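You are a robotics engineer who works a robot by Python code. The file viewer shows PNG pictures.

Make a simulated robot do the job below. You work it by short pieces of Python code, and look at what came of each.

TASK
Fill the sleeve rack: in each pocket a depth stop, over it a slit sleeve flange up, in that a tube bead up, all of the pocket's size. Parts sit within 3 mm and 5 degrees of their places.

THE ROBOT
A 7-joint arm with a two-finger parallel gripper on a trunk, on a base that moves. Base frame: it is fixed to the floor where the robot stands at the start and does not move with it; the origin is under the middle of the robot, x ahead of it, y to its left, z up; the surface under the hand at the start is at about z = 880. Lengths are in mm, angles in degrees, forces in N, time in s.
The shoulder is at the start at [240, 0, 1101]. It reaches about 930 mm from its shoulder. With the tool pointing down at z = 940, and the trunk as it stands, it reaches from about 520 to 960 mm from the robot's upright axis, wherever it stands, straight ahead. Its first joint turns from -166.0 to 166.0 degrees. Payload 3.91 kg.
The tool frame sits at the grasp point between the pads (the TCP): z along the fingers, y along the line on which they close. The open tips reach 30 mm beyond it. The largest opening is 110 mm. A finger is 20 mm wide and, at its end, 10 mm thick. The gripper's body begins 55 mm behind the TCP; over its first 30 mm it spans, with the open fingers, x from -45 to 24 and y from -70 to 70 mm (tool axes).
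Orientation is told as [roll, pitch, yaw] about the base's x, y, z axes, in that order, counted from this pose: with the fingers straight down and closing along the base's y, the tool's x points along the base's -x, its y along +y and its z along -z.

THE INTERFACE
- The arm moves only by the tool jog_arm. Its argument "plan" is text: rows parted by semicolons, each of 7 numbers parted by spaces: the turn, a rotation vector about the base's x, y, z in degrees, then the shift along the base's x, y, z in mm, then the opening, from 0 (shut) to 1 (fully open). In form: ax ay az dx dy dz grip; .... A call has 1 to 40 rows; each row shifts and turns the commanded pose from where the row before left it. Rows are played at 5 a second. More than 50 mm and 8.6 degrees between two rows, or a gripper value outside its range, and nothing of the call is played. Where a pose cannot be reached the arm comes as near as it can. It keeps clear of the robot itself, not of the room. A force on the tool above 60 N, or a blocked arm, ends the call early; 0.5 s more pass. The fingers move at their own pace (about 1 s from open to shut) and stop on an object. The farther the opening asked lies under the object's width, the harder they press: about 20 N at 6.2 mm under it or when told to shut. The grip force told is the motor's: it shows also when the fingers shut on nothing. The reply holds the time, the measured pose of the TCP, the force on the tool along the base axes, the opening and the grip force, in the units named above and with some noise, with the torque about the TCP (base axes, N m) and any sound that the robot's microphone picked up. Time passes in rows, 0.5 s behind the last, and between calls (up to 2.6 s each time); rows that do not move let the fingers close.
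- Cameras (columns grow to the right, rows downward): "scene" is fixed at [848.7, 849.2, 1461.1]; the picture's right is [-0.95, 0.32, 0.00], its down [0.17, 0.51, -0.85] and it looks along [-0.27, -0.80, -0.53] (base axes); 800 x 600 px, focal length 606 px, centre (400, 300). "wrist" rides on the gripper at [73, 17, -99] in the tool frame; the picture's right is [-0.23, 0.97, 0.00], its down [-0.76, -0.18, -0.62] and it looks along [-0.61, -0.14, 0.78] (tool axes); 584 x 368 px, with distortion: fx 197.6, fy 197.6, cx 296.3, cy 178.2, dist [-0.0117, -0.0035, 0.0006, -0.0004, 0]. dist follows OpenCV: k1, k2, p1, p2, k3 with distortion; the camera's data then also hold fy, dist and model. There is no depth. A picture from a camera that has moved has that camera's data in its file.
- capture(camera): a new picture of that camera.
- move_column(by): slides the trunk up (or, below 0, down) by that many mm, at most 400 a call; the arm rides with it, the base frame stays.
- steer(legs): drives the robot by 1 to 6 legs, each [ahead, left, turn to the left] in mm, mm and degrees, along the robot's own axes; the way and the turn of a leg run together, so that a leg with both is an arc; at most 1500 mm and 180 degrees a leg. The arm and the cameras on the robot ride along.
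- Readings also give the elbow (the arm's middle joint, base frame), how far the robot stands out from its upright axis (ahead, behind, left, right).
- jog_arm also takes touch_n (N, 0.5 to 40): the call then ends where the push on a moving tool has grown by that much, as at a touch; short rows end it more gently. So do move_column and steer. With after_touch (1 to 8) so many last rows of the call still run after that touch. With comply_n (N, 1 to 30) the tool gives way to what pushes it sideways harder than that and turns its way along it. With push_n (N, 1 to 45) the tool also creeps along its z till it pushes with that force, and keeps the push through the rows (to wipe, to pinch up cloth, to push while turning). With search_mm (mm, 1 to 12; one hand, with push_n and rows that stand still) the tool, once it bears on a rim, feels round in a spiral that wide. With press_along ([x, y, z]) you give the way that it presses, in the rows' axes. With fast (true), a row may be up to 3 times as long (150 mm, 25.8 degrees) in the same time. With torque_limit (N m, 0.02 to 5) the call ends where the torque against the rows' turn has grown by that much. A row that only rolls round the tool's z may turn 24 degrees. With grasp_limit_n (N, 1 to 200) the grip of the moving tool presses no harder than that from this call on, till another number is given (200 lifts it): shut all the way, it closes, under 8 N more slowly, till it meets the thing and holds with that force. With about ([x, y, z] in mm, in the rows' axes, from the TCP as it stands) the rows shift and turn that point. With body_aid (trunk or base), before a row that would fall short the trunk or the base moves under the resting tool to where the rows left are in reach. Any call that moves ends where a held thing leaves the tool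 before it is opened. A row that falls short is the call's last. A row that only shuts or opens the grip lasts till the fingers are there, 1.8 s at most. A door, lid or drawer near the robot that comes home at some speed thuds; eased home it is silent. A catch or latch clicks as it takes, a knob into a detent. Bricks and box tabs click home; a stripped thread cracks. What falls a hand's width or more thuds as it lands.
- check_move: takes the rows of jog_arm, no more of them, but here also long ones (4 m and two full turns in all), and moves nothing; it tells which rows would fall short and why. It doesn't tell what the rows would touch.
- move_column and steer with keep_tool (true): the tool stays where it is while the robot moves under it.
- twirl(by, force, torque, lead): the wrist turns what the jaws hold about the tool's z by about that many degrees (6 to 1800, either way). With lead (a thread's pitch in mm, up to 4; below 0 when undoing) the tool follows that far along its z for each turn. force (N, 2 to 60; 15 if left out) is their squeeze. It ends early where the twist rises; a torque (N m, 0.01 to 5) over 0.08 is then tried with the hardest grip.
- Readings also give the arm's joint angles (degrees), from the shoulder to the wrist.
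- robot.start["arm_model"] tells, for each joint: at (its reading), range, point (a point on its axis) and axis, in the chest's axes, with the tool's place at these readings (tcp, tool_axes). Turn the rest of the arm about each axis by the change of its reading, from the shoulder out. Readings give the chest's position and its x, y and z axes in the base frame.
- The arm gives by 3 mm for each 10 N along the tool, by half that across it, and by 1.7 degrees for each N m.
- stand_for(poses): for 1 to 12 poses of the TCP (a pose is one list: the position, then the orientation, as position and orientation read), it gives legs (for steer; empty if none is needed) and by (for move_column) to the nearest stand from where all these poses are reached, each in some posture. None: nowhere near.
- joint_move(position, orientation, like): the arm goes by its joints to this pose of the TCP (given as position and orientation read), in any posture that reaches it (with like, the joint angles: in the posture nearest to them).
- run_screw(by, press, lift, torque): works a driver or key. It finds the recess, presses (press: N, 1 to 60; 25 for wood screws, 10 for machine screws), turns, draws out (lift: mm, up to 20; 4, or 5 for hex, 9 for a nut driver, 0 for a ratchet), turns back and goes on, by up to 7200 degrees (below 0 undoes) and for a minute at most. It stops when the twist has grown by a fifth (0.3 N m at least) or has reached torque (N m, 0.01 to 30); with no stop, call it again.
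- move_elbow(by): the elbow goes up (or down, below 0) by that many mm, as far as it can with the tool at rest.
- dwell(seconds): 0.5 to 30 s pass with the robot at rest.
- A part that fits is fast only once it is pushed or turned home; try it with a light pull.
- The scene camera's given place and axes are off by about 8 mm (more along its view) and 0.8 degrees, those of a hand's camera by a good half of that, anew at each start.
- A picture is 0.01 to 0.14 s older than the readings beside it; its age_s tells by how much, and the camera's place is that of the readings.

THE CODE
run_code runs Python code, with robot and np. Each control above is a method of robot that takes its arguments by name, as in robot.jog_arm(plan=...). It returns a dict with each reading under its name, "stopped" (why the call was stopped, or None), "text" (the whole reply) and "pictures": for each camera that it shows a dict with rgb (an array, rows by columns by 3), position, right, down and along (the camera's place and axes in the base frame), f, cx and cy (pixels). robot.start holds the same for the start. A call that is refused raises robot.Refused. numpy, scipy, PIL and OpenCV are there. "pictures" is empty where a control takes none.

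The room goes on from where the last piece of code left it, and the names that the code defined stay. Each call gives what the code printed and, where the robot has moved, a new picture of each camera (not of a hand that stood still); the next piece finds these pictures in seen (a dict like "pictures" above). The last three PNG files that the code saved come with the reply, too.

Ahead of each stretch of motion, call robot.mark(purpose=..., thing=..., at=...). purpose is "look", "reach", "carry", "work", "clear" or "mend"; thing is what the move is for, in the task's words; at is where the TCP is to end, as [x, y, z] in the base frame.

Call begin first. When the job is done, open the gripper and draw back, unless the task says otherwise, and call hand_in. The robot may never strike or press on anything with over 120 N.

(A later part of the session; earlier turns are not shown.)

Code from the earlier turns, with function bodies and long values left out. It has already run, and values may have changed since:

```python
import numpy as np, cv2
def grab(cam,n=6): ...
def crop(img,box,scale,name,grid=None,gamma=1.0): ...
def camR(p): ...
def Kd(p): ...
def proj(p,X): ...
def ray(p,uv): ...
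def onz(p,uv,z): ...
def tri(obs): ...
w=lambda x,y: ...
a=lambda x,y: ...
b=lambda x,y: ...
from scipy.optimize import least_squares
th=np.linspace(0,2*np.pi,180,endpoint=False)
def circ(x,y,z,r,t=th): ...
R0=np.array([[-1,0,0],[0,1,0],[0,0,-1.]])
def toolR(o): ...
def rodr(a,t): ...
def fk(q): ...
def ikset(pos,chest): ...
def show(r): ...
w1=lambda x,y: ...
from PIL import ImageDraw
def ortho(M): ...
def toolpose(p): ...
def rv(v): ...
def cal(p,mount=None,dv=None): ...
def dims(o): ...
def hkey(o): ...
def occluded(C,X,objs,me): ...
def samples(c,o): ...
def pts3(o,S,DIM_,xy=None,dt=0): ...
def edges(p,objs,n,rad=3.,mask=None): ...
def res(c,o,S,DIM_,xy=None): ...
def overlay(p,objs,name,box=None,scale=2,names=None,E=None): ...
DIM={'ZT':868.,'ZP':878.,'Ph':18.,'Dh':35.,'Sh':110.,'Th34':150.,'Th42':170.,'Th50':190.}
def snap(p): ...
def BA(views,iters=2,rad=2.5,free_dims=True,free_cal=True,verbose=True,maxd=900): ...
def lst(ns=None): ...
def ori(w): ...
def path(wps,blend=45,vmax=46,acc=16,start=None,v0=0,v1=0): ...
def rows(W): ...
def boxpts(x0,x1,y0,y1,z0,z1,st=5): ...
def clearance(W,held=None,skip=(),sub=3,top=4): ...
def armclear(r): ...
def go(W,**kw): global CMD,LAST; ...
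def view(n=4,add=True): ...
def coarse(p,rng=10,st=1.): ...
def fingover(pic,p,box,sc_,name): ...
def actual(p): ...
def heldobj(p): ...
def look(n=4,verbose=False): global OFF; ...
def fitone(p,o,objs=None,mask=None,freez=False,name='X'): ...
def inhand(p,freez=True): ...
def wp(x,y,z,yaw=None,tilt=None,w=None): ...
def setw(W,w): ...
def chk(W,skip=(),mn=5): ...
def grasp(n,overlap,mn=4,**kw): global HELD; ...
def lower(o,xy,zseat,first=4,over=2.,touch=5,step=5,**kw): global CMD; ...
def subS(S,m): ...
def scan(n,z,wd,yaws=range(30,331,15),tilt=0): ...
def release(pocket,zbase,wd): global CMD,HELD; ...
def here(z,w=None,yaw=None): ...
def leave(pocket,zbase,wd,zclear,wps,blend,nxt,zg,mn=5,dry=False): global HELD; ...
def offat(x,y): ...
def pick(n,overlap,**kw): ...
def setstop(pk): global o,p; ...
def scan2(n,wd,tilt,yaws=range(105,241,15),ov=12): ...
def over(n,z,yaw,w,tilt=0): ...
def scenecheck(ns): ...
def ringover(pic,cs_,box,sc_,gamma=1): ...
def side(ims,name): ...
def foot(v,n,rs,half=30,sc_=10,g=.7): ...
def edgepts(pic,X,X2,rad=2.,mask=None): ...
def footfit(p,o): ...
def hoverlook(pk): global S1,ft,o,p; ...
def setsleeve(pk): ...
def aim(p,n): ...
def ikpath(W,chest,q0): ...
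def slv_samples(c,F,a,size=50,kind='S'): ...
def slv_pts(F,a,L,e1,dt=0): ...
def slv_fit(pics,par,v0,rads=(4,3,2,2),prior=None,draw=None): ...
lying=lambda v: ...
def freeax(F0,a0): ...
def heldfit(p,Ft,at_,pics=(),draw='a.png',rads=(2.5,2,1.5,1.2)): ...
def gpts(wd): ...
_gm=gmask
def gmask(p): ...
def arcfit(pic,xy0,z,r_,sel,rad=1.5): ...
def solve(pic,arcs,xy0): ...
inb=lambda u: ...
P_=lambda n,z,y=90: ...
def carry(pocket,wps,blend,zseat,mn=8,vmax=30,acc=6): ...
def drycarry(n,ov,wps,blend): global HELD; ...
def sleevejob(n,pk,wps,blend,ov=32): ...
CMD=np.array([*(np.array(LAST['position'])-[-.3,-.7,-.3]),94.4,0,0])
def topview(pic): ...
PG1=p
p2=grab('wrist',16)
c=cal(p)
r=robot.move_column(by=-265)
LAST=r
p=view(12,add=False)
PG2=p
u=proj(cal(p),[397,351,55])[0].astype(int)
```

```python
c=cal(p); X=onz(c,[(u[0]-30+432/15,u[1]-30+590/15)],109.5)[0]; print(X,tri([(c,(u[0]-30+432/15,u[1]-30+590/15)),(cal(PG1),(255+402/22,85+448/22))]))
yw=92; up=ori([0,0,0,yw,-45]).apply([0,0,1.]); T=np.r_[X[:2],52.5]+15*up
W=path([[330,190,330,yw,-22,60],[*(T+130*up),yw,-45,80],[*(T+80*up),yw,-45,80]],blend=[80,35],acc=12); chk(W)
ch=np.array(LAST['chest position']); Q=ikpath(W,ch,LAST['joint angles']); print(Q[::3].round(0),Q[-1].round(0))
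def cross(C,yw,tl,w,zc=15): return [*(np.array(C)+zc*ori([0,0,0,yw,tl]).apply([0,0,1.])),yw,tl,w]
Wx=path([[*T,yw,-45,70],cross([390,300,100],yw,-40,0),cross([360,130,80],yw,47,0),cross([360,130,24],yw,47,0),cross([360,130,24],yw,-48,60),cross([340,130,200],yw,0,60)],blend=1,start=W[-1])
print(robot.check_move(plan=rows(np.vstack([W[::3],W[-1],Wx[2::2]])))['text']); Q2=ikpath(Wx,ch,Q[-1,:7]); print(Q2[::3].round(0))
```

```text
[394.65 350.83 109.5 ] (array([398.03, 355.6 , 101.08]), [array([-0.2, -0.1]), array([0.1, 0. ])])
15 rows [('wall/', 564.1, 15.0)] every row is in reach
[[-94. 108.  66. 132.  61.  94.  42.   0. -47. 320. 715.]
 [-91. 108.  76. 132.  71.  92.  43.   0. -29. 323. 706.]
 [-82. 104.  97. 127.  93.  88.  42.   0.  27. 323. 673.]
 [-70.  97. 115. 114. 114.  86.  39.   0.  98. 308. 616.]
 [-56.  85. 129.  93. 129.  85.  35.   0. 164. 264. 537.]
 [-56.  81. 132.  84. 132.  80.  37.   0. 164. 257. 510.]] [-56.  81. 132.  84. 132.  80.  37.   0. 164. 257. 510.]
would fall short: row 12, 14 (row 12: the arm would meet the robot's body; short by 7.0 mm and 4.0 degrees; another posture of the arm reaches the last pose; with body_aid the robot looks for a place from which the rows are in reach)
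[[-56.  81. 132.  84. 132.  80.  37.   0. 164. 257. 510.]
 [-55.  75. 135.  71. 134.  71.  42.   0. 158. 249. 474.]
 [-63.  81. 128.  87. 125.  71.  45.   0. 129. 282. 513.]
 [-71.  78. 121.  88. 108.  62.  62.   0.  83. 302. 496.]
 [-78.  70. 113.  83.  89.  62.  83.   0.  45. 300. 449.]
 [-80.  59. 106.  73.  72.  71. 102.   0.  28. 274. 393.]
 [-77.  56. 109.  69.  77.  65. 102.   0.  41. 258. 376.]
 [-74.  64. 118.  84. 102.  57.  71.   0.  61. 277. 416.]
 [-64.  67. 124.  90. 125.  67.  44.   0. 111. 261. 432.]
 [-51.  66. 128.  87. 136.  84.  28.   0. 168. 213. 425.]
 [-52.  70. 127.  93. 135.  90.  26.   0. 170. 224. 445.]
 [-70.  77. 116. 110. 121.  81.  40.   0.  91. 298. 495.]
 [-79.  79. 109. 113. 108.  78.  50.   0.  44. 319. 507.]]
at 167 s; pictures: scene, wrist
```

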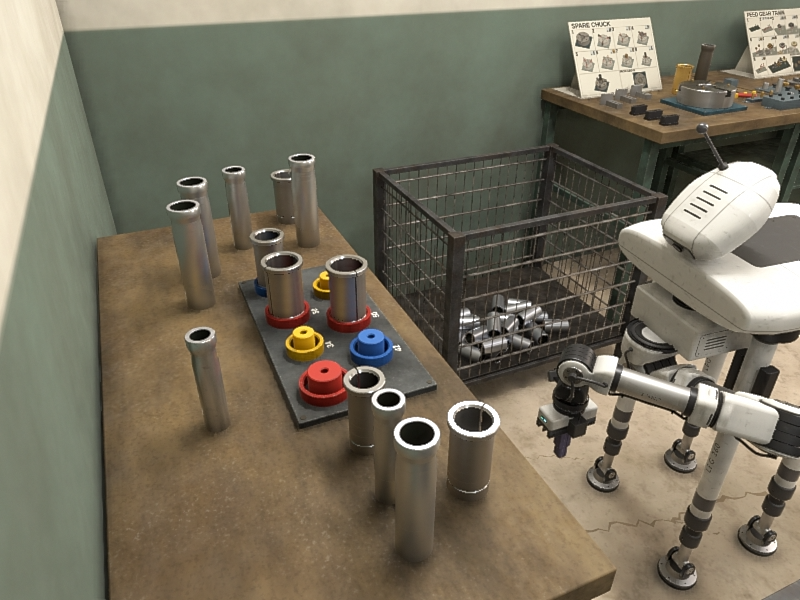

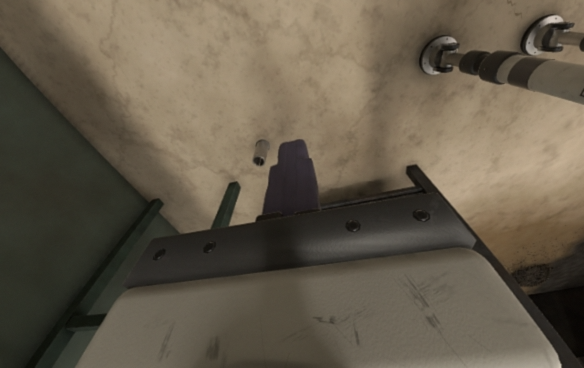

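```python
r=go(W); assert not r['stopped']; print(r['joint angles'])
p=view(8,add=False); p['dv']=np.zeros(6); PG3=p; OFF=actual(p)[0]-CMD[:3]
u=proj(cal(p),[395,351,55])[0].astype(int)
ringover(p,[(X[:2],0,26,(0,255,0)),(X[:2],109.5,22,(0,255,255))],(u[0]-70,u[1]-90,u[0]+70,u[1]+90),5.5,.8).save('a.png')
for sp in[(400,60),(400,0),(380,-60)]:
    Wx=path([[*T,yw,-45,70],cross([395,300,100],yw,-40,0),cross([*sp,70],yw,45,0),cross([*sp,24],yw,45,0),cross([*sp,24],yw,-48,60),cross([*sp,150],yw,0,60)],blend=1)
    print(sp,robot.check_move(plan=rows(Wx[:41]))['text'])
```

```text
t 170.3 cmd [396.99 283.7  119.68  92.   -45.  ] err [-0.49 -1.1   0.62] [0.1, -44.8, 92.2] F [-0.5, 0.1, -0.4] T [0.02, 0.03, -0.05] w 78.8 0.1 | elbow [169.3, 257.3, 513.0] chest z 588.1 arm (209, 'B2')  {"joints allow a turn about the tool's z of": [140.0, -30.0]}
[-55.0, 82.0, 132.9, 83.9, 130.3, 79.7, 36.7]
campose [ 0.03 -2.56 -0.69] [  0.26 -44.72  92.13]
(400, 60) would fall short: row 12, 16 (row 12: the arm would meet the robot's body; short by 6.0 mm and 2.0 degrees; another posture of the arm reaches the last pose; with body_aid the robot looks for a place from which the rows are in reach)
(400, 0) would fall short: row 13, 16 (row 13: the arm would meet the robot's body; short by 26.0 mm and 8.0 degrees; another posture of the arm reaches the last pose; with body_aid the robot looks for a place from which the rows are in reach)
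(380, -60) would fall short: row 13, 16 (row 13: the arm would meet the robot's body; short by 20.0 mm and 5.0 degrees; another posture of the arm reaches the last pose; with body_aid the robot looks for a place from which the rows are in reach)
at 170 s; pictures: scene, wrist, a.png
```

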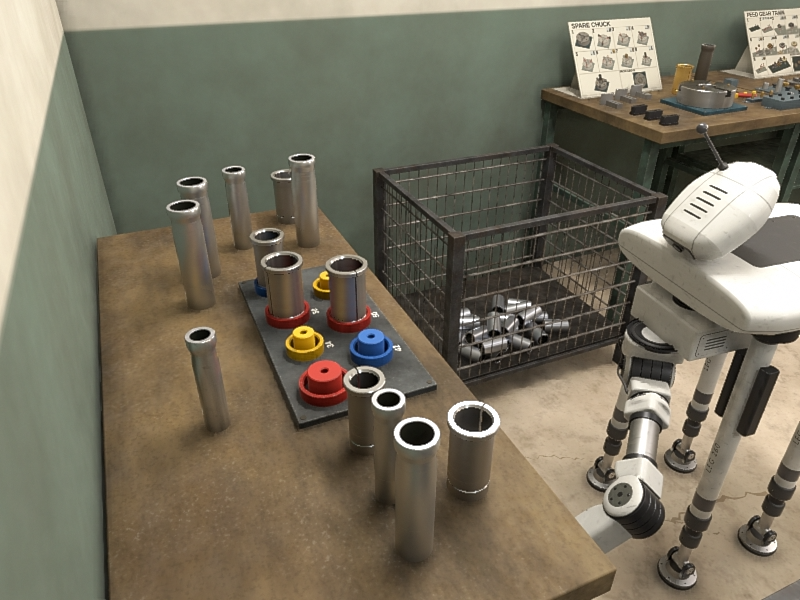

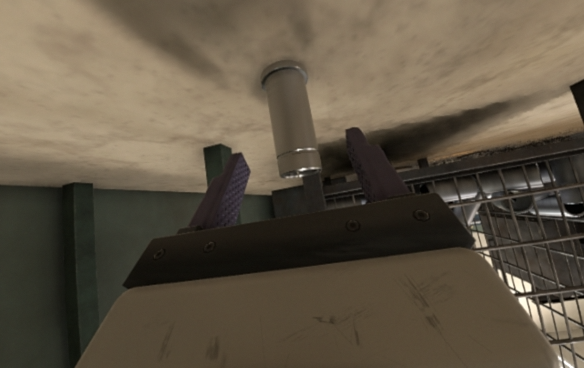

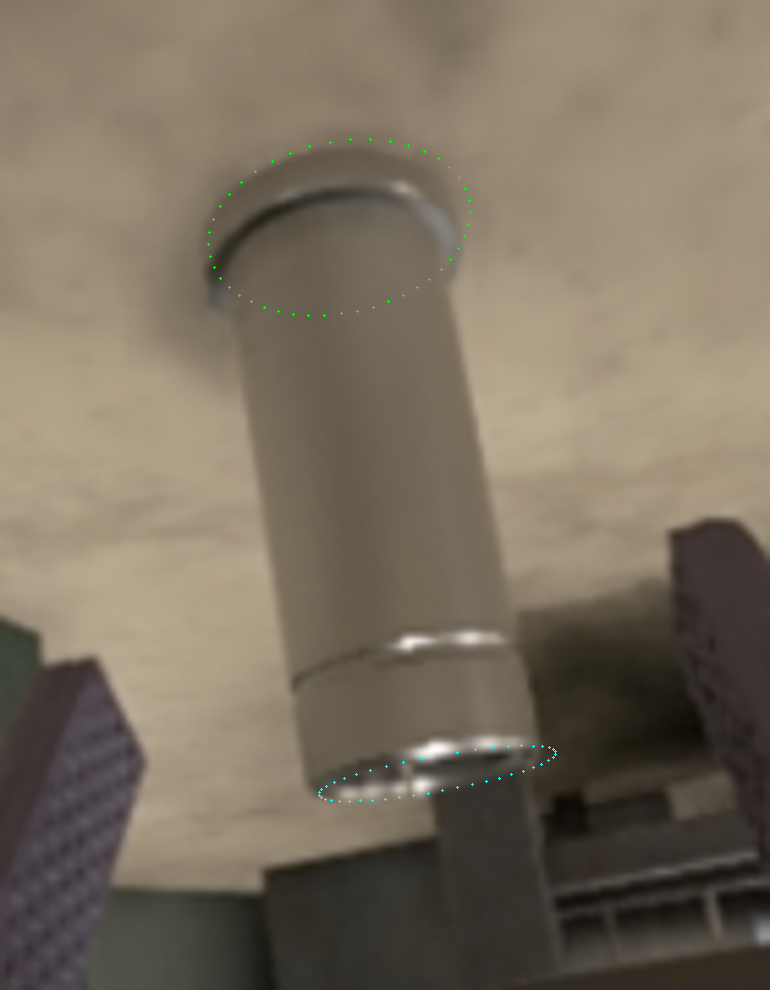

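```python
SZ=34
def slv_samples(c,F,a):
    rb=SZ/2+5; rf=DIM['So%d'%SZ]+.2; H=109.3; e=c['position']-F; sc=e@a; e1=e-sc*a; d=np.linalg.norm(e1); e1/=d
    al=np.arccos(min(rb/d,.99)); L=[]
    for s in np.linspace(4,98,16):
        for sg in(-1,1): L.append((s,rb,sg*al,1))
    for t in np.linspace(-al*.9,al*.9,17): L.append((0.5,rb,t,0))
    if sc>H+25:
        af=np.arccos(min(rf/d,.99))
        for t in np.linspace(af+.1,2*np.pi-af-.1,26): L.append((H,rf,t,0))
        for t in np.linspace(-1,1,13): L.append((H,DIM['Si%d'%SZ],t,0))
    else:
        for t in np.linspace(-1.2,1.2,15): L.append((H,rf+.4,t,0))
    return np.array(L),e1
inv=lambda v:(np.array([v[0],v[1],v[2]+109.6]),np.array([0,0,-1.]))
v=slv_fit([PG3],inv,[396,355,0],rads=(2,1.5,1.2),draw='a.png'); slv_fit([PG3,PG2],inv,v,rads=(1.5,1.2))
XS=v.copy(); T=np.r_[v[:2],52.5+v[2]]+15*up
for sp,y2,zz in[((440,180),92,70),((430,120),92,70),((450,100),80,70),((420,200),92,70),((440,150),70,70),((400,220),92,70)]:
    Wx=path([[*T,yw,-45,70],cross([400,345,75],yw,-42,0),cross([*sp,zz-15],y2,45,0),cross([*sp,24],y2,45,0),cross([*sp,24],y2,-48,60),cross([*sp,150],y2,0,60)],blend=1)
    print(sp,y2,len(Wx),robot.check_move(plan=rows(Wx[:41]))['text'][:150])
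```

```text
fit [397.04 351.13   0.44] [58] mad 0.29
fit [397.02 351.69   0.2 ] [58, 56] mad 0.45
(440, 180) 92 35 would fall short: row 11, 14, 15 (row 11: the arm would meet the robot's body; short by 14.0 mm and 8.0 degrees; another posture of the arm reaches th
(430, 120) 92 35 would fall short: row 11, 14, 15 (row 11: the arm would meet the robot's body; short by 12.0 mm and 5.0 degrees; another posture of the arm reaches th
(450, 100) 80 35 would fall short: row 11, 14, 15 (row 11: the arm would meet the robot's body; short by 7.0 mm and 3.0 degrees; another posture of the arm reaches the
(420, 200) 92 35 would fall short: row 11, 14, 15 (row 11: the arm would meet the robot's body; short by 12.0 mm and 8.0 degrees; another posture of the arm reaches th
(440, 150) 70 35 would fall short: row 11, 14, 15 (row 11: the arm would meet the robot's body; short by 11.0 mm and 5.0 degrees; another posture of the arm reaches th
(400, 220) 92 35 would fall short: row 11, 14, 15 (row 11: the arm would meet the robot's body; short by 10.0 mm and 8.0 degrees; another posture of the arm reaches th
at 170 s; pictures: scene, wrist, a.png
```

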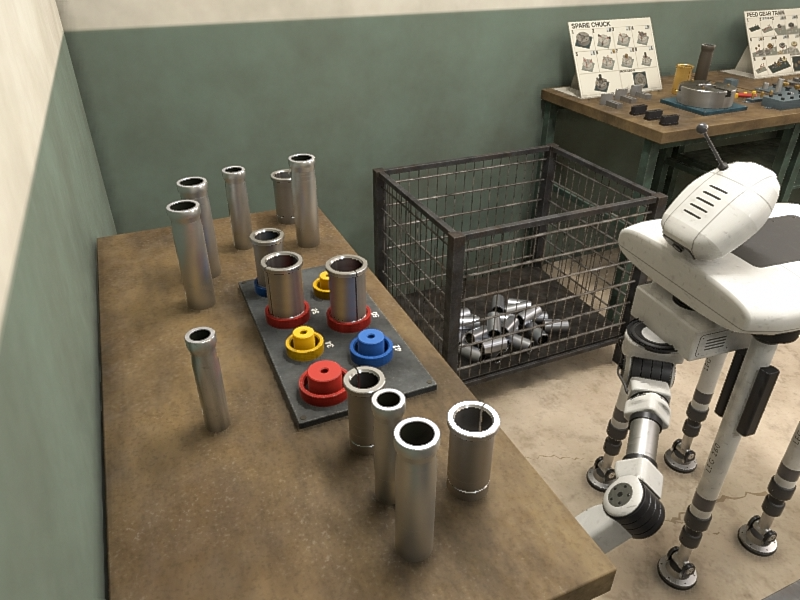

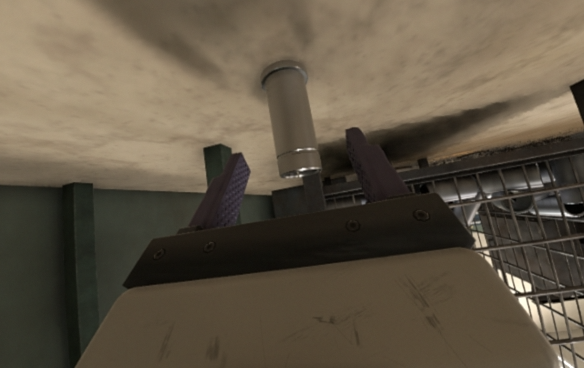

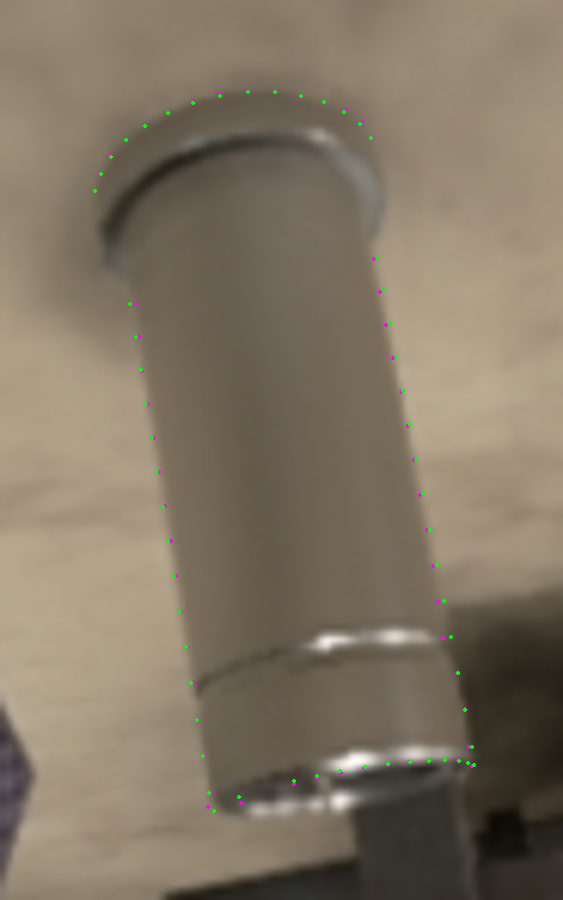

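```python
def tst(wps,vmax):
    Wx=path(wps,blend=1,vmax=vmax,acc=50); t=robot.check_move(plan=rows(Wx[:41]))['text']; print(len(Wx),t[:170])
    import re
    m=re.match(r'would fall short: row ([\d, ]+)',t)
    if m: print('   ',[Wx[int(i),:5].round(0).tolist() for i in m.group(1).split(',') if i.strip()][:4])
for vm in(46,30,20):
    tst([[*T,yw,-45,70],cross([400,345,75],yw,-42,0),cross([400,150,55],92,45,0),cross([400,150,24],92,45,0)],vm)
for y2 in(110,130,150):
    tst([[*T,yw,-45,70],cross([400,345,75],yw,-42,0),cross([380,200,55],y2,45,0),cross([380,200,24],y2,45,0)],26)
```

```text
16 would fall short: row 10, 13, 15 (row 10: the arm would meet the robot's body; short by 7.0 mm and 3.0 degrees; no clear posture reaches the last pose from here; it does 
    [[400.0, 222.0, 73.0, 92.0, 14.0], [400.0, 175.0, 67.0, 92.0, 38.0], [400.0, 161.0, 35.0, 92.0, 45.0]]
22 would fall short: row 14, 19, 21 (row 14: the arm would meet the robot's body; short by 5.0 mm and 3.0 degrees; no clear posture reaches the last pose from here; it does 
    [[400.0, 224.0, 73.0, 92.0, 14.0], [400.0, 171.0, 67.0, 92.0, 40.0], [400.0, 161.0, 35.0, 92.0, 45.0]]
33 would fall short: row 20, 28, 32 (row 20: the arm would meet the robot's body; short by 5.0 mm and 3.0 degrees; no clear posture reaches the last pose from here; it does 
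    [[400.0, 233.0, 74.0, 92.0, 9.0], [400.0, 177.0, 68.0, 92.0, 37.0], [400.0, 161.0, 35.0, 92.0, 45.0]]
26 would fall short: row 23, 25 (row 23: the arm would meet the robot's body; short by 6.0 mm and 4.0 degrees; no clear posture reaches the last pose from here; it does with
    [[377.0, 215.0, 66.0, 109.0, 42.0], [376.0, 210.0, 35.0, 110.0, 45.0]]
27 would fall short: row 24, 26 (row 24: the arm would meet the robot's body; short by 7.0 mm and 5.0 degrees; the last pose is in reach with the trunk moved by 100.0 mm; wi
    [[374.0, 213.0, 66.0, 129.0, 42.0], [373.0, 208.0, 35.0, 130.0, 45.0]]
29 would fall short: row 23, 28 (row 23: the arm would meet the robot's body; short by 6.0 mm and 4.0 degrees; the last pose is in reach with the trunk moved by 50.0 mm; wit
    [[376.0, 227.0, 69.0, 140.0, 30.0], [371.0, 205.0, 35.0, 150.0, 45.0]]
at 170 s; pictures: scene, wrist
```

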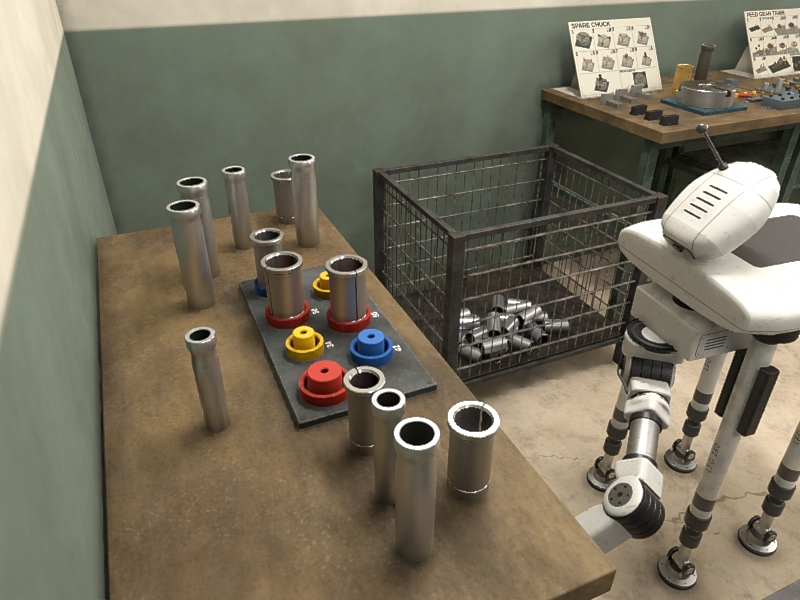

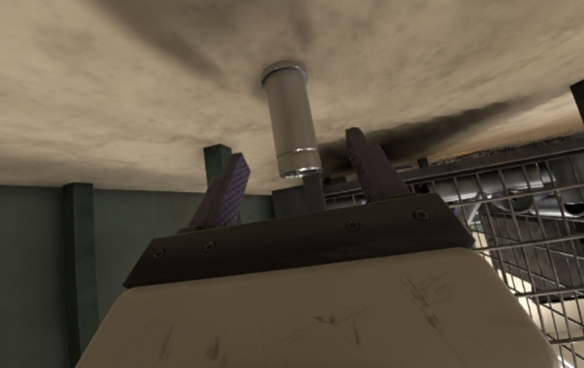

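```python
W=path([wp(*T,w=66)],vmax=24,acc=8); chk(W)
r=go(setw(W,0)); assert not r['stopped'] and 41<r['grip_width']<46
Rt=ori(CMD).as_matrix()@R0; F,aa=inv(XS); FT=Rt.T@(F-T); AT=Rt.T@aa
r=robot.move_column(by=60); LAST=r; show(r); assert not r['stopped']; CMD[2]+=60
p=view(6,add=False); p['dv']=np.zeros(6); OFF=actual(p)[0]-CMD[:3]; p['mask']=_gm(p); print(FT,AT); _=heldfit(p,FT,AT)
for sp in[(340,100),(320,60)]:
    Wx=path([cross([*sp,60],yw,43,0),cross([*sp,24],yw,43,0),cross([*sp,24],yw,-48,60),cross([*sp,150],yw,0,60)],blend=1)
    print(sp,len(Wx),robot.check_move(plan=rows(Wx[:41]))['text'][:250])
```

```text
7 rows [('SD/fing', 129.7, 7.0), ('SD/body', 131.2, 7.0), ('SD/cam', 218.2, 7.0), ('wall/', 558.8, 7.0)] every row is in reach
t 173.3 cmd [397.64 342.35  63.58  92.   -45.  ] err [-0.34 -1.55 -0.18] [0.1, -44.8, 92.2] F [-0.7, -0.2, -0.7] T [-0.04, -0.03, -0.03] w 43.7 19.9 | elbow [170.4, 245.0, 480.2] chest z 588.7 arm (221, 'B2')  {"joints allow a turn about the tool's z of": [130.0, 0.0]}
{'t': 174.6, 'position': [397.5, 340.9, 122.3], 'orientation': [0.1, -44.7, 92.1], 'force': [0.1, -1.2, -4.4], 'torque': [-0.06, -0.04, -0.02], 'grip_width': 43.7, 'finger_force': 19.5, 'joint angles': [-53.1, 76.9, 138.4, 68.7, 130.0, 68.3, 40.6], 'elbow': [170.0, 242.4, 540.4], 'chest position': [-157.0, -18.1, 648.0]}
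campose [ 0.2  -2.04 -0.2 ] [  0.23 -44.67  92.1 ]
[-40.38   0.   -25.38] [ 0.71 -0.    0.71]
fit [-0.04  2.53 -1.38 -0.41 -0.19] [23] mad 0.07
foot [397.57 353.63 167.89] axis [-0.0063, 0.0009, -1.0] | in tool [-40.94  -0.3  -22.88] [0.7024, 0.0042, 0.7118]
(340, 100) 33 would fall short: row 11 (row 11: the arm would meet the robot's body; short by 10.0 mm and 3.0 degrees; another posture of the arm reaches the last pose; with body_aid the robot looks for a place from which the rows are in reach)
(320, 60) 33 would fall short: row 11 (row 11: the arm would meet the robot's body; short by 9.0 mm and 3.0 degrees; another posture of the arm reaches the last pose; with body_aid the robot looks for a place from which the rows are in reach)
at 175 s; pictures: scene, wrist, a.png
```

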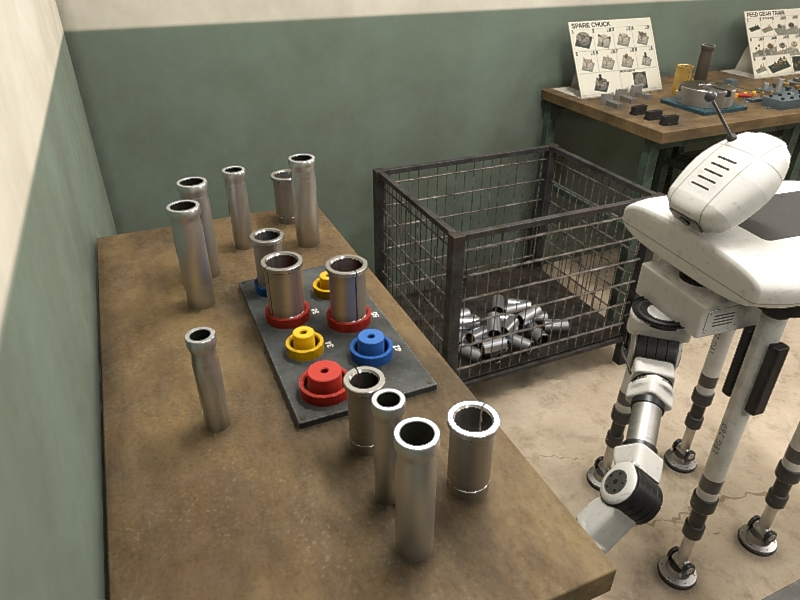

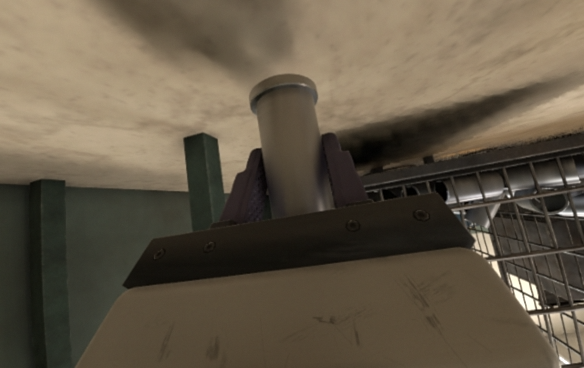

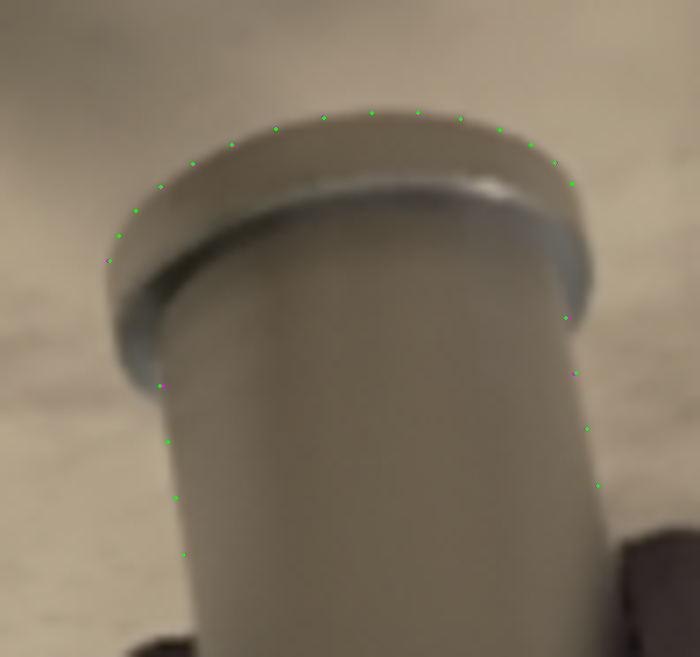

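```python
for sp,y2 in[((340,100),92),((360,160),110),((380,200),125),((400,240),140),((400,150),125),((420,100),110),((420,280),150)]:
    print(sp,y2,end=' '); tst([cross([*sp,60],y2,43,0),cross([*sp,22],y2,43,0),cross([*sp,24],y2,-48,60),cross([*sp,100],y2,-30,60)],40)
```

```text
(340, 100) 92 30 would fall short: row 10 (row 10: the arm would meet the robot's body; short by 9.0 mm and 3.0 degrees; another posture of the arm reaches the last pose; with body_aid th
    [[352.0, 159.0, 82.0, 92.0, 25.0]]
(360, 160) 110 31 would fall short: row 10 (row 10: the arm would meet the robot's body; short by 6.0 mm and 3.0 degrees; another posture of the arm reaches the last pose; with body_aid th
    [[367.0, 212.0, 84.0, 106.0, 21.0]]
(380, 200) 125 31 would fall short: row 11 (row 11: the arm would meet the robot's body; short by 5.0 mm and 4.0 degrees; another posture of the arm reaches the last pose; with body_aid th
    [[379.0, 234.0, 81.0, 119.0, 26.0]]
(400, 240) 140 32 would fall short: row 12, 26, 27, 28 (row 12: the arm would meet the robot's body; short by 8.0 mm and 7.0 degrees; another posture of the arm reaches the last pose; with
    [[393.0, 263.0, 80.0, 132.0, 28.0], [406.0, 235.0, 34.0, 140.0, -32.0], [407.0, 234.0, 34.0, 140.0, -39.0], [408.0, 233.0, 34.0, 140.0, -46.0]]
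(400, 150) 125 31 would fall short: row 11 (row 11: the arm would meet the robot's body; short by 5.0 mm and 3.0 degrees; another posture of the arm reaches the last pose; with body_aid th
    [[395.0, 193.0, 81.0, 119.0, 26.0]]
(420, 100) 110 31 would fall short: row 11 (row 11: the arm would meet the robot's body; short by 7.0 mm and 3.0 degrees; another posture of the arm reaches the last pose; with body_aid th
    [[413.0, 149.0, 80.0, 107.0, 28.0]]
(420, 280) 150 33 would fall short: row 12, 16, 25, 26, 27, 28, 29 (row 12: the arm would meet the robot's body; short by 2.0 mm and 3.0 degrees; another posture of the arm reaches the las
    [[408.0, 298.0, 82.0, 137.0, 24.0], [411.0, 285.0, 42.0, 150.0, 43.0], [424.0, 278.0, 34.0, 150.0, -19.0], [425.0, 277.0, 34.0, 150.0, -26.0]]
at 175 s; pictures: scene, wrist
```

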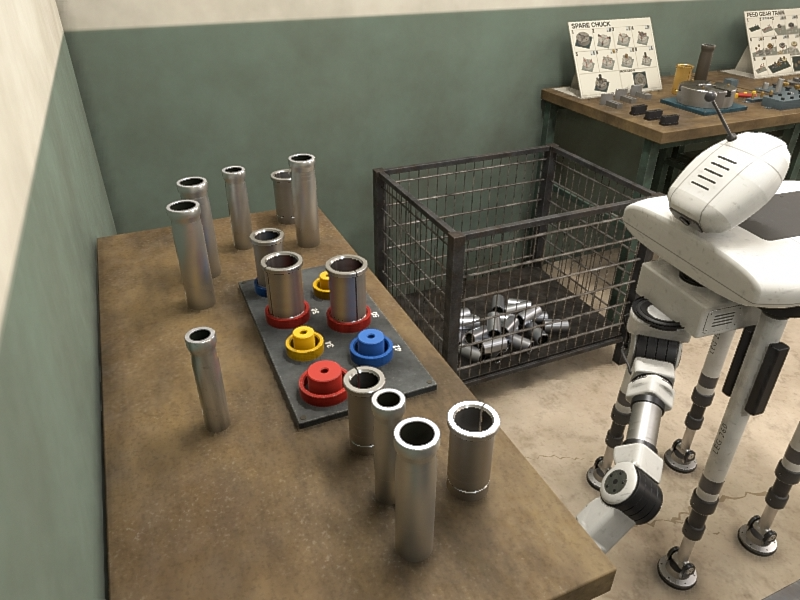

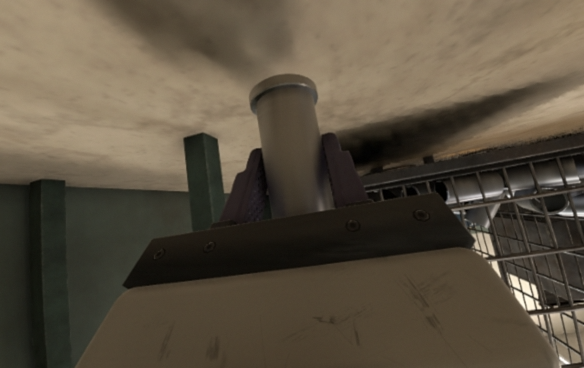

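```python
for sp,y2,zz,vm in[((340,100),92,110,40),((340,100),92,160,40),((360,160),110,130,40),((340,100),92,60,25),((380,0),92,100,40),((400,-60),92,70,40),((380,40),110,110,40)]:
    print(sp,y2,zz,vm,end=' '); tst([cross([*sp,zz],y2,43,0),cross([*sp,22],y2,43,0),cross([*sp,24],y2,-48,60),cross([*sp,100],y2,-30,60)],vm)
```

```text
(340, 100) 92 110 40 32 would fall short: row 13 (row 13: the arm would meet the robot's body; short by 17.0 mm and 6.0 degrees; another posture of the arm reaches the last pose; with body_aid t
    [[340.0, 110.0, 116.0, 92.0, 43.0]]
(340, 100) 92 160 40 33 would fall short: row 16 (row 16: the arm would meet the robot's body; short by 29.0 mm and 0.0 degrees; another posture of the arm reaches the last pose; with body_aid t
    [[340.0, 110.0, 44.0, 92.0, 43.0]]
(360, 160) 110 130 40 32 would fall short: row 12 (row 12: the arm would meet the robot's body; short by 5.0 mm and 2.0 degrees; another posture of the arm reaches the last pose; with body_aid th
    [[359.0, 181.0, 140.0, 109.0, 37.0]]
(340, 100) 92 60 25 47 would fall short: row 18 (row 18: the arm would meet the robot's body; short by 6.0 mm and 2.0 degrees; another posture of the arm reaches the last pose; with body_aid th
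    [[345.0, 132.0, 76.0, 92.0, 35.0]]
(380, 0) 92 100 40 31 would fall short: row 12 (row 12: the arm would meet the robot's body; short by 18.0 mm and 5.0 degrees; another posture of the arm reaches the last pose; with body_aid t
    [[380.0, 26.0, 112.0, 92.0, 39.0]]
(400, -60) 92 70 40 31 would fall short: row 12 (row 12: the arm would meet the robot's body; short by 20.0 mm and 4.0 degrees; another posture of the arm reaches the last pose; with body_aid t
    [[400.0, -22.0, 84.0, 92.0, 37.0]]
(380, 40) 110 110 40 32 would fall short: row 12 (row 12: the arm would meet the robot's body; short by 7.0 mm and 2.0 degrees; another posture of the arm reaches the last pose; with body_aid th
    [[378.0, 73.0, 121.0, 109.0, 36.0]]
at 175 s; pictures: scene, wrist
```

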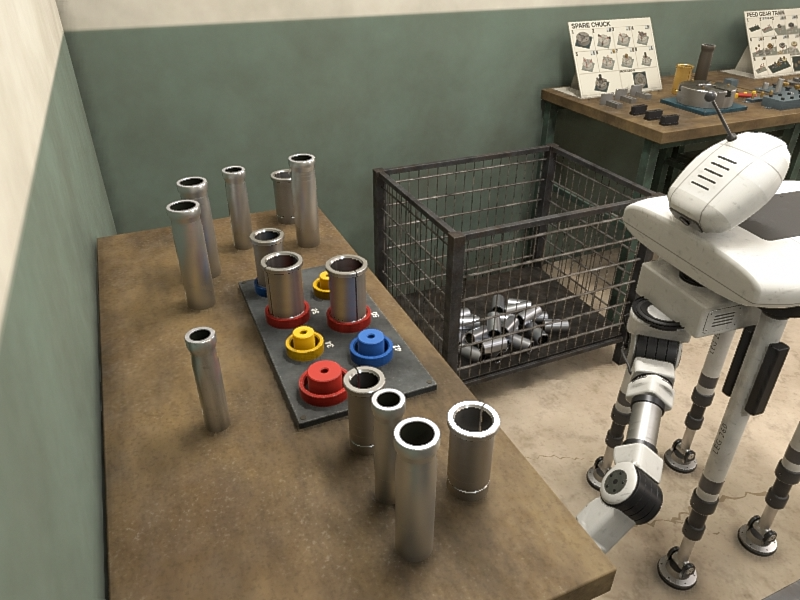

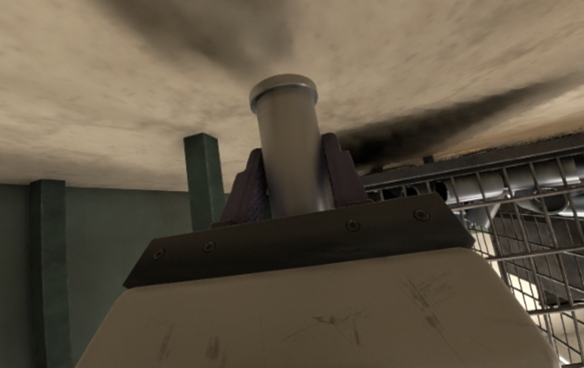

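```python
sp=(340,100)
for zz in(125,135,145,160):
    W=path([cross([*sp,zz],yw,43,0),cross([*sp,85],yw,43,0)],blend=30,vmax=34,acc=8); t=robot.check_move(plan=rows(W))['text']; print(zz,t[:60])
    if t.startswith('every'): break
assert t.startswith('every')
r=go(W); print(r['joint angles']); assert not r['stopped']
tst([cross([*sp,20],yw,43,0)],8); tst([cross([*sp,22],yw,43,0),cross([*sp,24],yw,-48,60),cross([*sp,100],yw,-30,60)],30)
p=view(6,add=False); p['dv']=np.zeros(6); OFF=actual(p)[0]-CMD[:3]; p['mask']=_gm(p); _=heldfit(p,_[2],_[3])
```

```text
125 would fall short: row 17 (row 17: the arm would meet the rob
135 would fall short: row 17 (row 17: the arm would meet the rob
145 would fall short: row 17 (row 17: the arm would meet the rob
160 every row is in reach
t 179.5 cmd [339.64 110.22  95.97  92.    43.  ] err [-0.74 -0.62  0.43] [0.4, 42.8, 92.0] F [0.0, -0.3, -5.6] T [0.07, 0.0, 0.0] w 43.7 20.5 | elbow [60.8, 280.6, 480.1] chest z 647.4 arm (272, 'SD')  {"joints allow a turn about the tool's z of": [0.0, -300.0]}
[-73.7, 65.1, 125.0, 72.3, 53.4, 53.8, 109.9]
10 every row is in reach
24 every row is in reach
campose [ 1.5  -0.02 -0.92] [ 0.3  42.73 91.98]
fit [-0.18 -0.18 -0.36 -0.2  -0.42] [24] mad 0.11
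foot [338.35 155.3   84.05] axis [0.0321, -0.9987, -0.0401] | in tool [-41.28   0.22 -22.27] [0.7063, -0.0018, 0.7079]
at 180 s; pictures: scene, wrist, a.png
```

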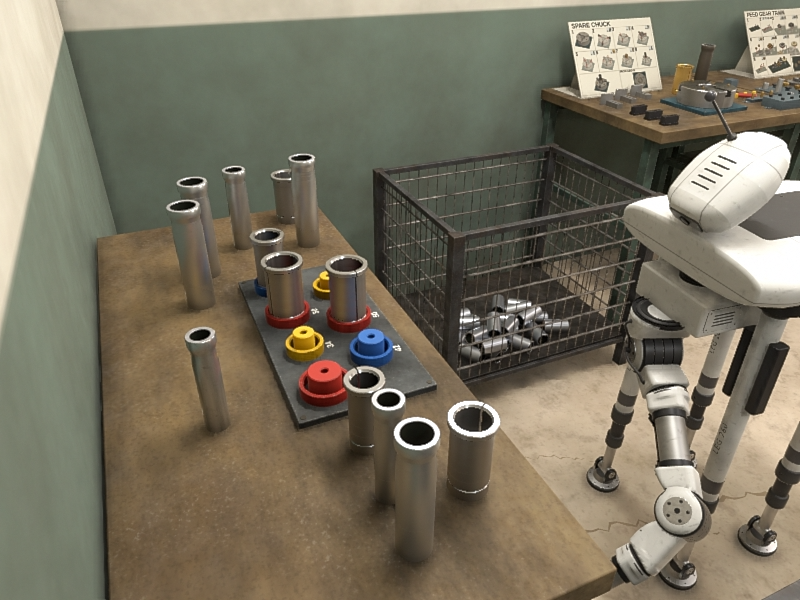

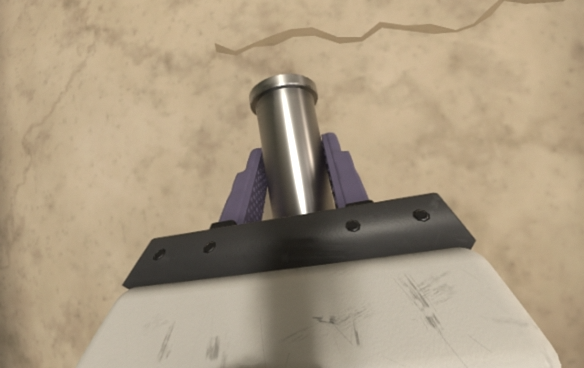

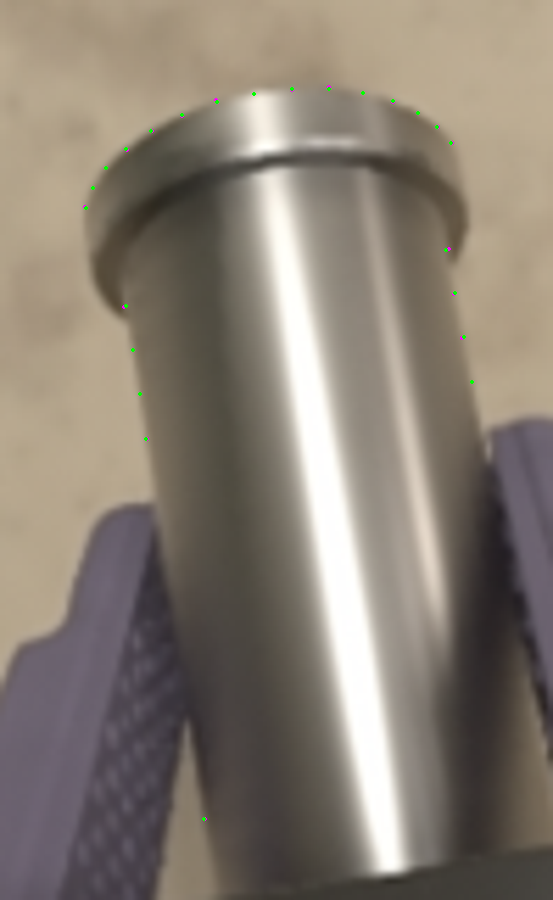

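```python
FT,AT=_[2],_[3]; mid=FT+57*AT; Rt=ori([0,0,0,yw,47.2]).as_matrix()@R0; Tl=np.array([340,100,24.2])-Rt@mid-OFF
W=path([[*(Tl+[0,0,12]),yw,47.2,0]],vmax=20,acc=8); chk(W); r=go(W); assert not r['stopped']
W=path([[*(Tl-[0,0,5]),yw,47.2,0]],vmax=3,acc=8); r=go(W,touch_n=6)
if r['stopped']: CMD[2]=r['position'][2]-OFF[2]
print('above floor',r['position'][2]-OFF[2]-Tl[2]); assert abs(r['position'][2]-OFF[2]-Tl[2])<4
r=go(setw(CMD[None],56))
p=view(6,add=False); p['dv']=np.zeros(6); OFF=actual(p)[0]-CMD[:3]; p['mask']=_gm(p); _=heldfit(p,FT,AT,rads=(3,2,1.5,1.2))
```

```text
5 rows [('wall/', 628.1, 5.0)] every row is in reach
t 182.1 cmd [339.3  112.88  49.47  92.    47.2 ] err [ 2.9  -1.38 -0.57] [0.1, 47.2, 91.7] F [0.1, 0.4, -5.5] T [0.06, 0.01, 0.01] w 43.7 19.5 | elbow [99.0, 253.7, 461.3] chest z 647.5 arm (265, 'SD')  {"joints allow a turn about the tool's z of": [0.0, -310.0]}
t 184.1 cmd [339.3  112.88  32.47  92.    47.2 ] err [ 2.7  -1.68  3.03] [0.3, 47.5, 91.7] F [-0.3, 0.7, -2.8] T [-0.02, -0.03, 0.0] w 43.7 20.1 | elbow [110.1, 238.2, 454.1] chest z 650.2 arm (264, 'SD') STOP stopped in row 6: the force on the tool changed by as much as was asked; the commanded pose now lies on the row's line, as far along as the tool got {"joints allow a turn about the tool's z of": [0.0, -310.0], 'stopped in row 6': "the force on the tool changed by as much as was asked; the commanded pose now lies on the row's line, as far along as the tool got"}
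above floor -1.7268546164087581
t 185.9 cmd [339.3  112.88  35.74  92.    47.2 ] err [ 2.6  -1.68 -0.34] [0.2, 47.5, 91.7] F [-0.1, -1.0, 0.9] T [0.02, 0.0, 0.01] w 55.9 0.0 | elbow [110.1, 238.2, 454.1] chest z 650.3 arm (265, 'SD')  {'mean force': [-0.67, 0.39, -0.55], "joints allow a turn about the tool's z of": [0.0, -310.0]}
campose [ 1.56 -1.99 -1.39] [ 0.11 47.51 91.6 ]
fit [ 0.96 -0.77 -0.42 -0.27  0.32] [34] mad 0.21
foot [340.76 154.57  19.46] axis [0.0311, -0.9989, 0.0357] | in tool [-40.77  -0.57 -21.68] [0.7014, -0.0043, 0.7127]
at 186 s; pictures: scene, wrist, a.png
```

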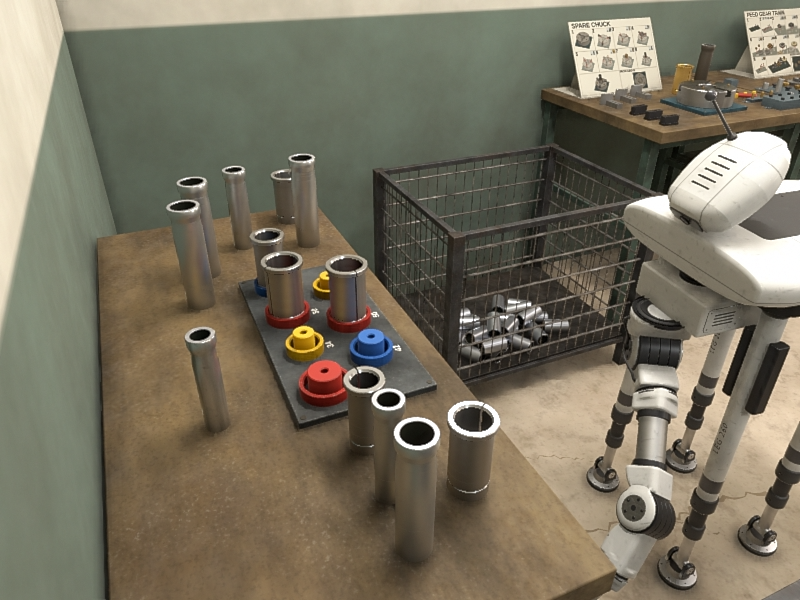

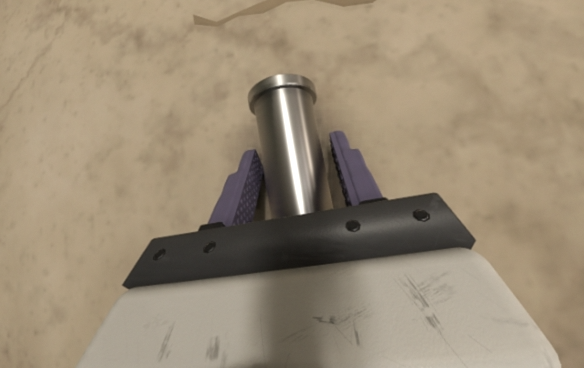

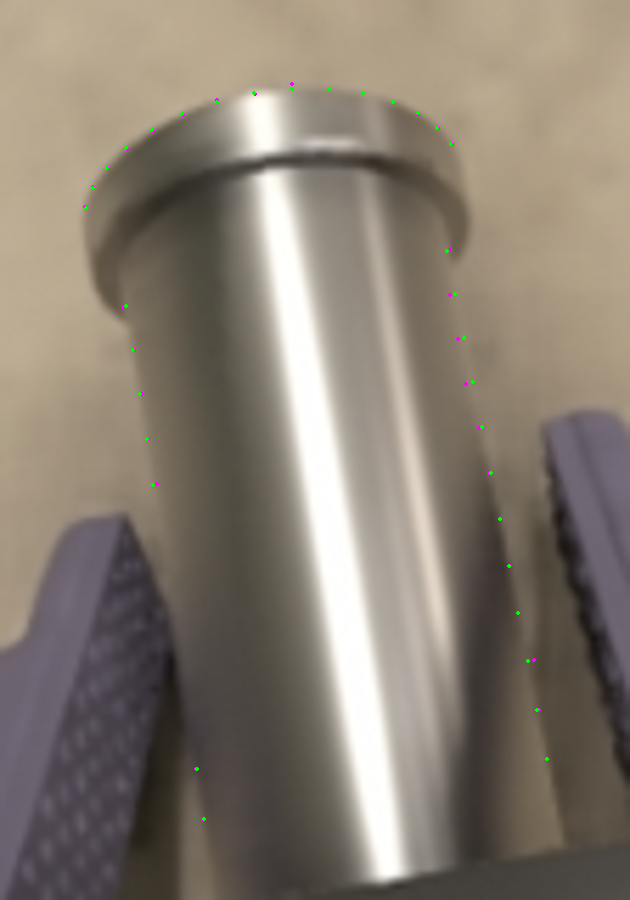

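```python
C=_[0]+57*_[1]; C[2]=24.2; print(C,OFF); Cc=C-[1.2,-1.3,-.5]
W=path([cross(Cc,yw,t_,w_,z_) for t_,w_,z_ in[(30,62,22),(10,66,25),(-10,66,25),(-30,66,25),(-48,66,25)]],blend=25,vmax=40,acc=12); chk(W)
r=go(W); print(r['joint angles']); assert not r['stopped']
p=view(6,add=False); p['dv']=np.zeros(6); OFF=actual(p)[0]-CMD[:3]; p['mask']=_gm(p)
def lying(v):
    a=np.array([-np.cos(np.radians(v[2])),-np.sin(np.radians(v[2])),.036]); a/=np.linalg.norm(a); return np.array([v[0],v[1],v[3]])-57*a,a
LV=slv_fit([p],lying,[C[0],C[1],91.8,24.2],rads=(4,3,2,1.5),draw='a.png')
```

```text
[342.53  97.64  24.2 ] [ 2.08 -1.84 -0.87]
17 rows [('wall/', 628.1, 0.0)] every row is in reach
t 189.7 cmd [341.98  80.37  41.43  92.   -48.  ] err [ 0.32 -1.97 -1.43] [0.3, -48.1, 92.3] F [0.3, -0.4, 0.2] T [0.02, -0.01, -0.02] w 64.5 0.0 | elbow [219.1, 117.4, 453.7] chest z 649.7 arm (276, 'R2')  {"joints allow a turn about the tool's z of": [160.0, -50.0]}
[-31.1, 61.5, 135.4, 71.7, 130.5, 87.5, 16.2]
campose [ 0.31 -2.39 -0.33] [  0.27 -48.15  92.21]
fit [337.98 100.64  96.6   23.47] [29] mad 0.29
at 190 s; pictures: scene, wrist, a.png
```

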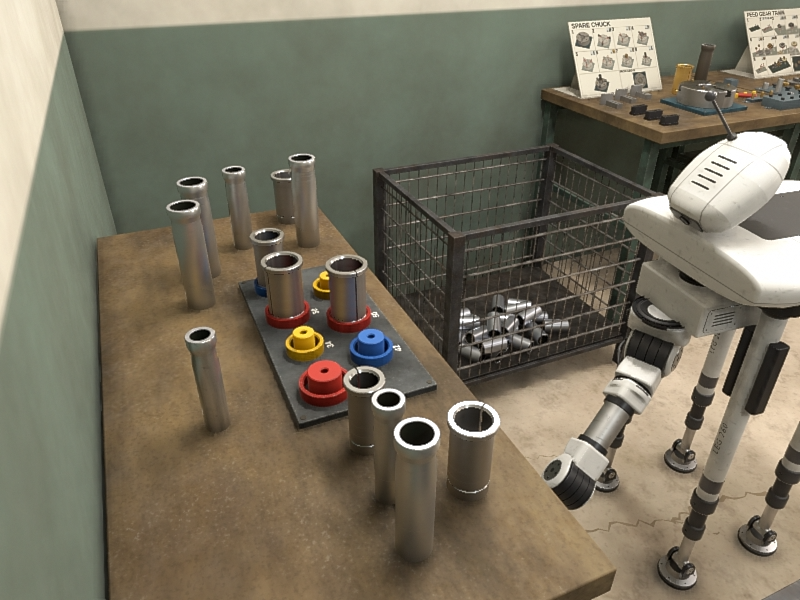

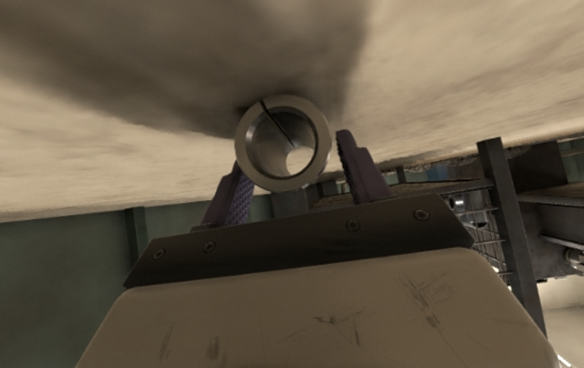

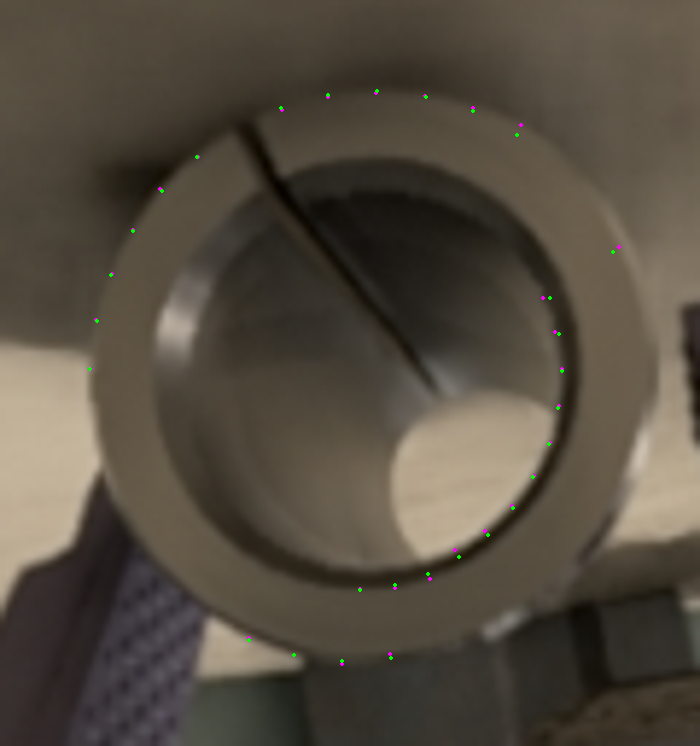

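```python
def bore_fit(q,par,v0,rads=(4,3,2,1.5),prior=None,draw='a.png',extra=None):
    v=np.array(v0,float); c=cal(q); C=c['position']; H=109.6; ri=SZ/2+.4; T_=np.linspace(0,2*np.pi,40,endpoint=False)
    for rad in rads:
        F,a=par(v); e=C-F; e1=e-(e@a)*a; e1/=np.linalg.norm(e1)
        L=np.array([(H,DIM['So%d'%SZ]+.2,t,0) for t in T_]+[(H,SZ/2+2.3,t,0) for t in T_]+[(1.5,ri,t,0) for t in th[::3]]+[(.5,SZ/2+5,t,0) for t in th[::4]])
        X=slv_pts(F,a,L,e1); uv,nn,ok=edgepts(q,X,slv_pts(F,a,L,e1,1e-3),rad)
        k=(107-e@a)/((X-C)@a); d=np.linalg.norm(C+(X-C)*k[:,None]-F-107*a,axis=1)
        m=_gm(q); ui=np.clip(uv,0,[583,367]).astype(int)
        ok&=(L[:,0]>100)|((L[:,0]==1.5)&(d<ri-1.2))|((L[:,0]==.5)&(d>SZ/2+12)&~m[ui[:,1],ui[:,0]])
        L,uv,nn=L[ok],uv[ok],nn[ok]
        r=least_squares(lambda v:np.r_[((proj(c,slv_pts(*par(v),L,e1))-uv)*nn).sum(1),prior(v) if prior else []],v,loss='cauchy',f_scale=.5); v=r.x
    print('fit',v,len(L),(L[:,0]<5).sum(),'mad %.2f'%np.median(np.abs(r.fun)))
    if draw:
        u=proj(c,slv_pts(*par(v),L,e1)); box=tuple(int(x) for x in(*(u.min(0)-15),*(u.max(0)+15))); sc_=800/(box[2]-box[0]); im=ringover(q,[],box,sc_,.8); d=ImageDraw.Draw(im)
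        for U,col in((uv,(255,0,255)),(u,(0,255,0))):
            for x,y in(U-box[:2])*sc_: d.ellipse([x-1.5,y-1.5,x+1.5,y+1.5],fill=col)
        im.save(draw)
    return v
def heldbore(p,Ft,at_,draw='a.png'):
    t,Rt=actual(p); par=freeax(t+Rt@Ft,Rt@at_); v=bore_fit(p,par,np.zeros(5),prior=lambda v:v*.2,draw=draw); F_,a_=par(v)
    print('foot',F_,'axis',a_.round(4).tolist(),'| in tool',Rt.T@(F_-t),(Rt.T@a_).round(4).tolist()); return F_,a_,Rt.T@(F_-t),Rt.T@a_
LV=bore_fit(p,lying,[C[0],C[1],91.8,24.2])
```

```text
fit [341.19 101.03  91.63  23.49] 103 26 mad 0.14
at 190 s; pictures: a.png
```

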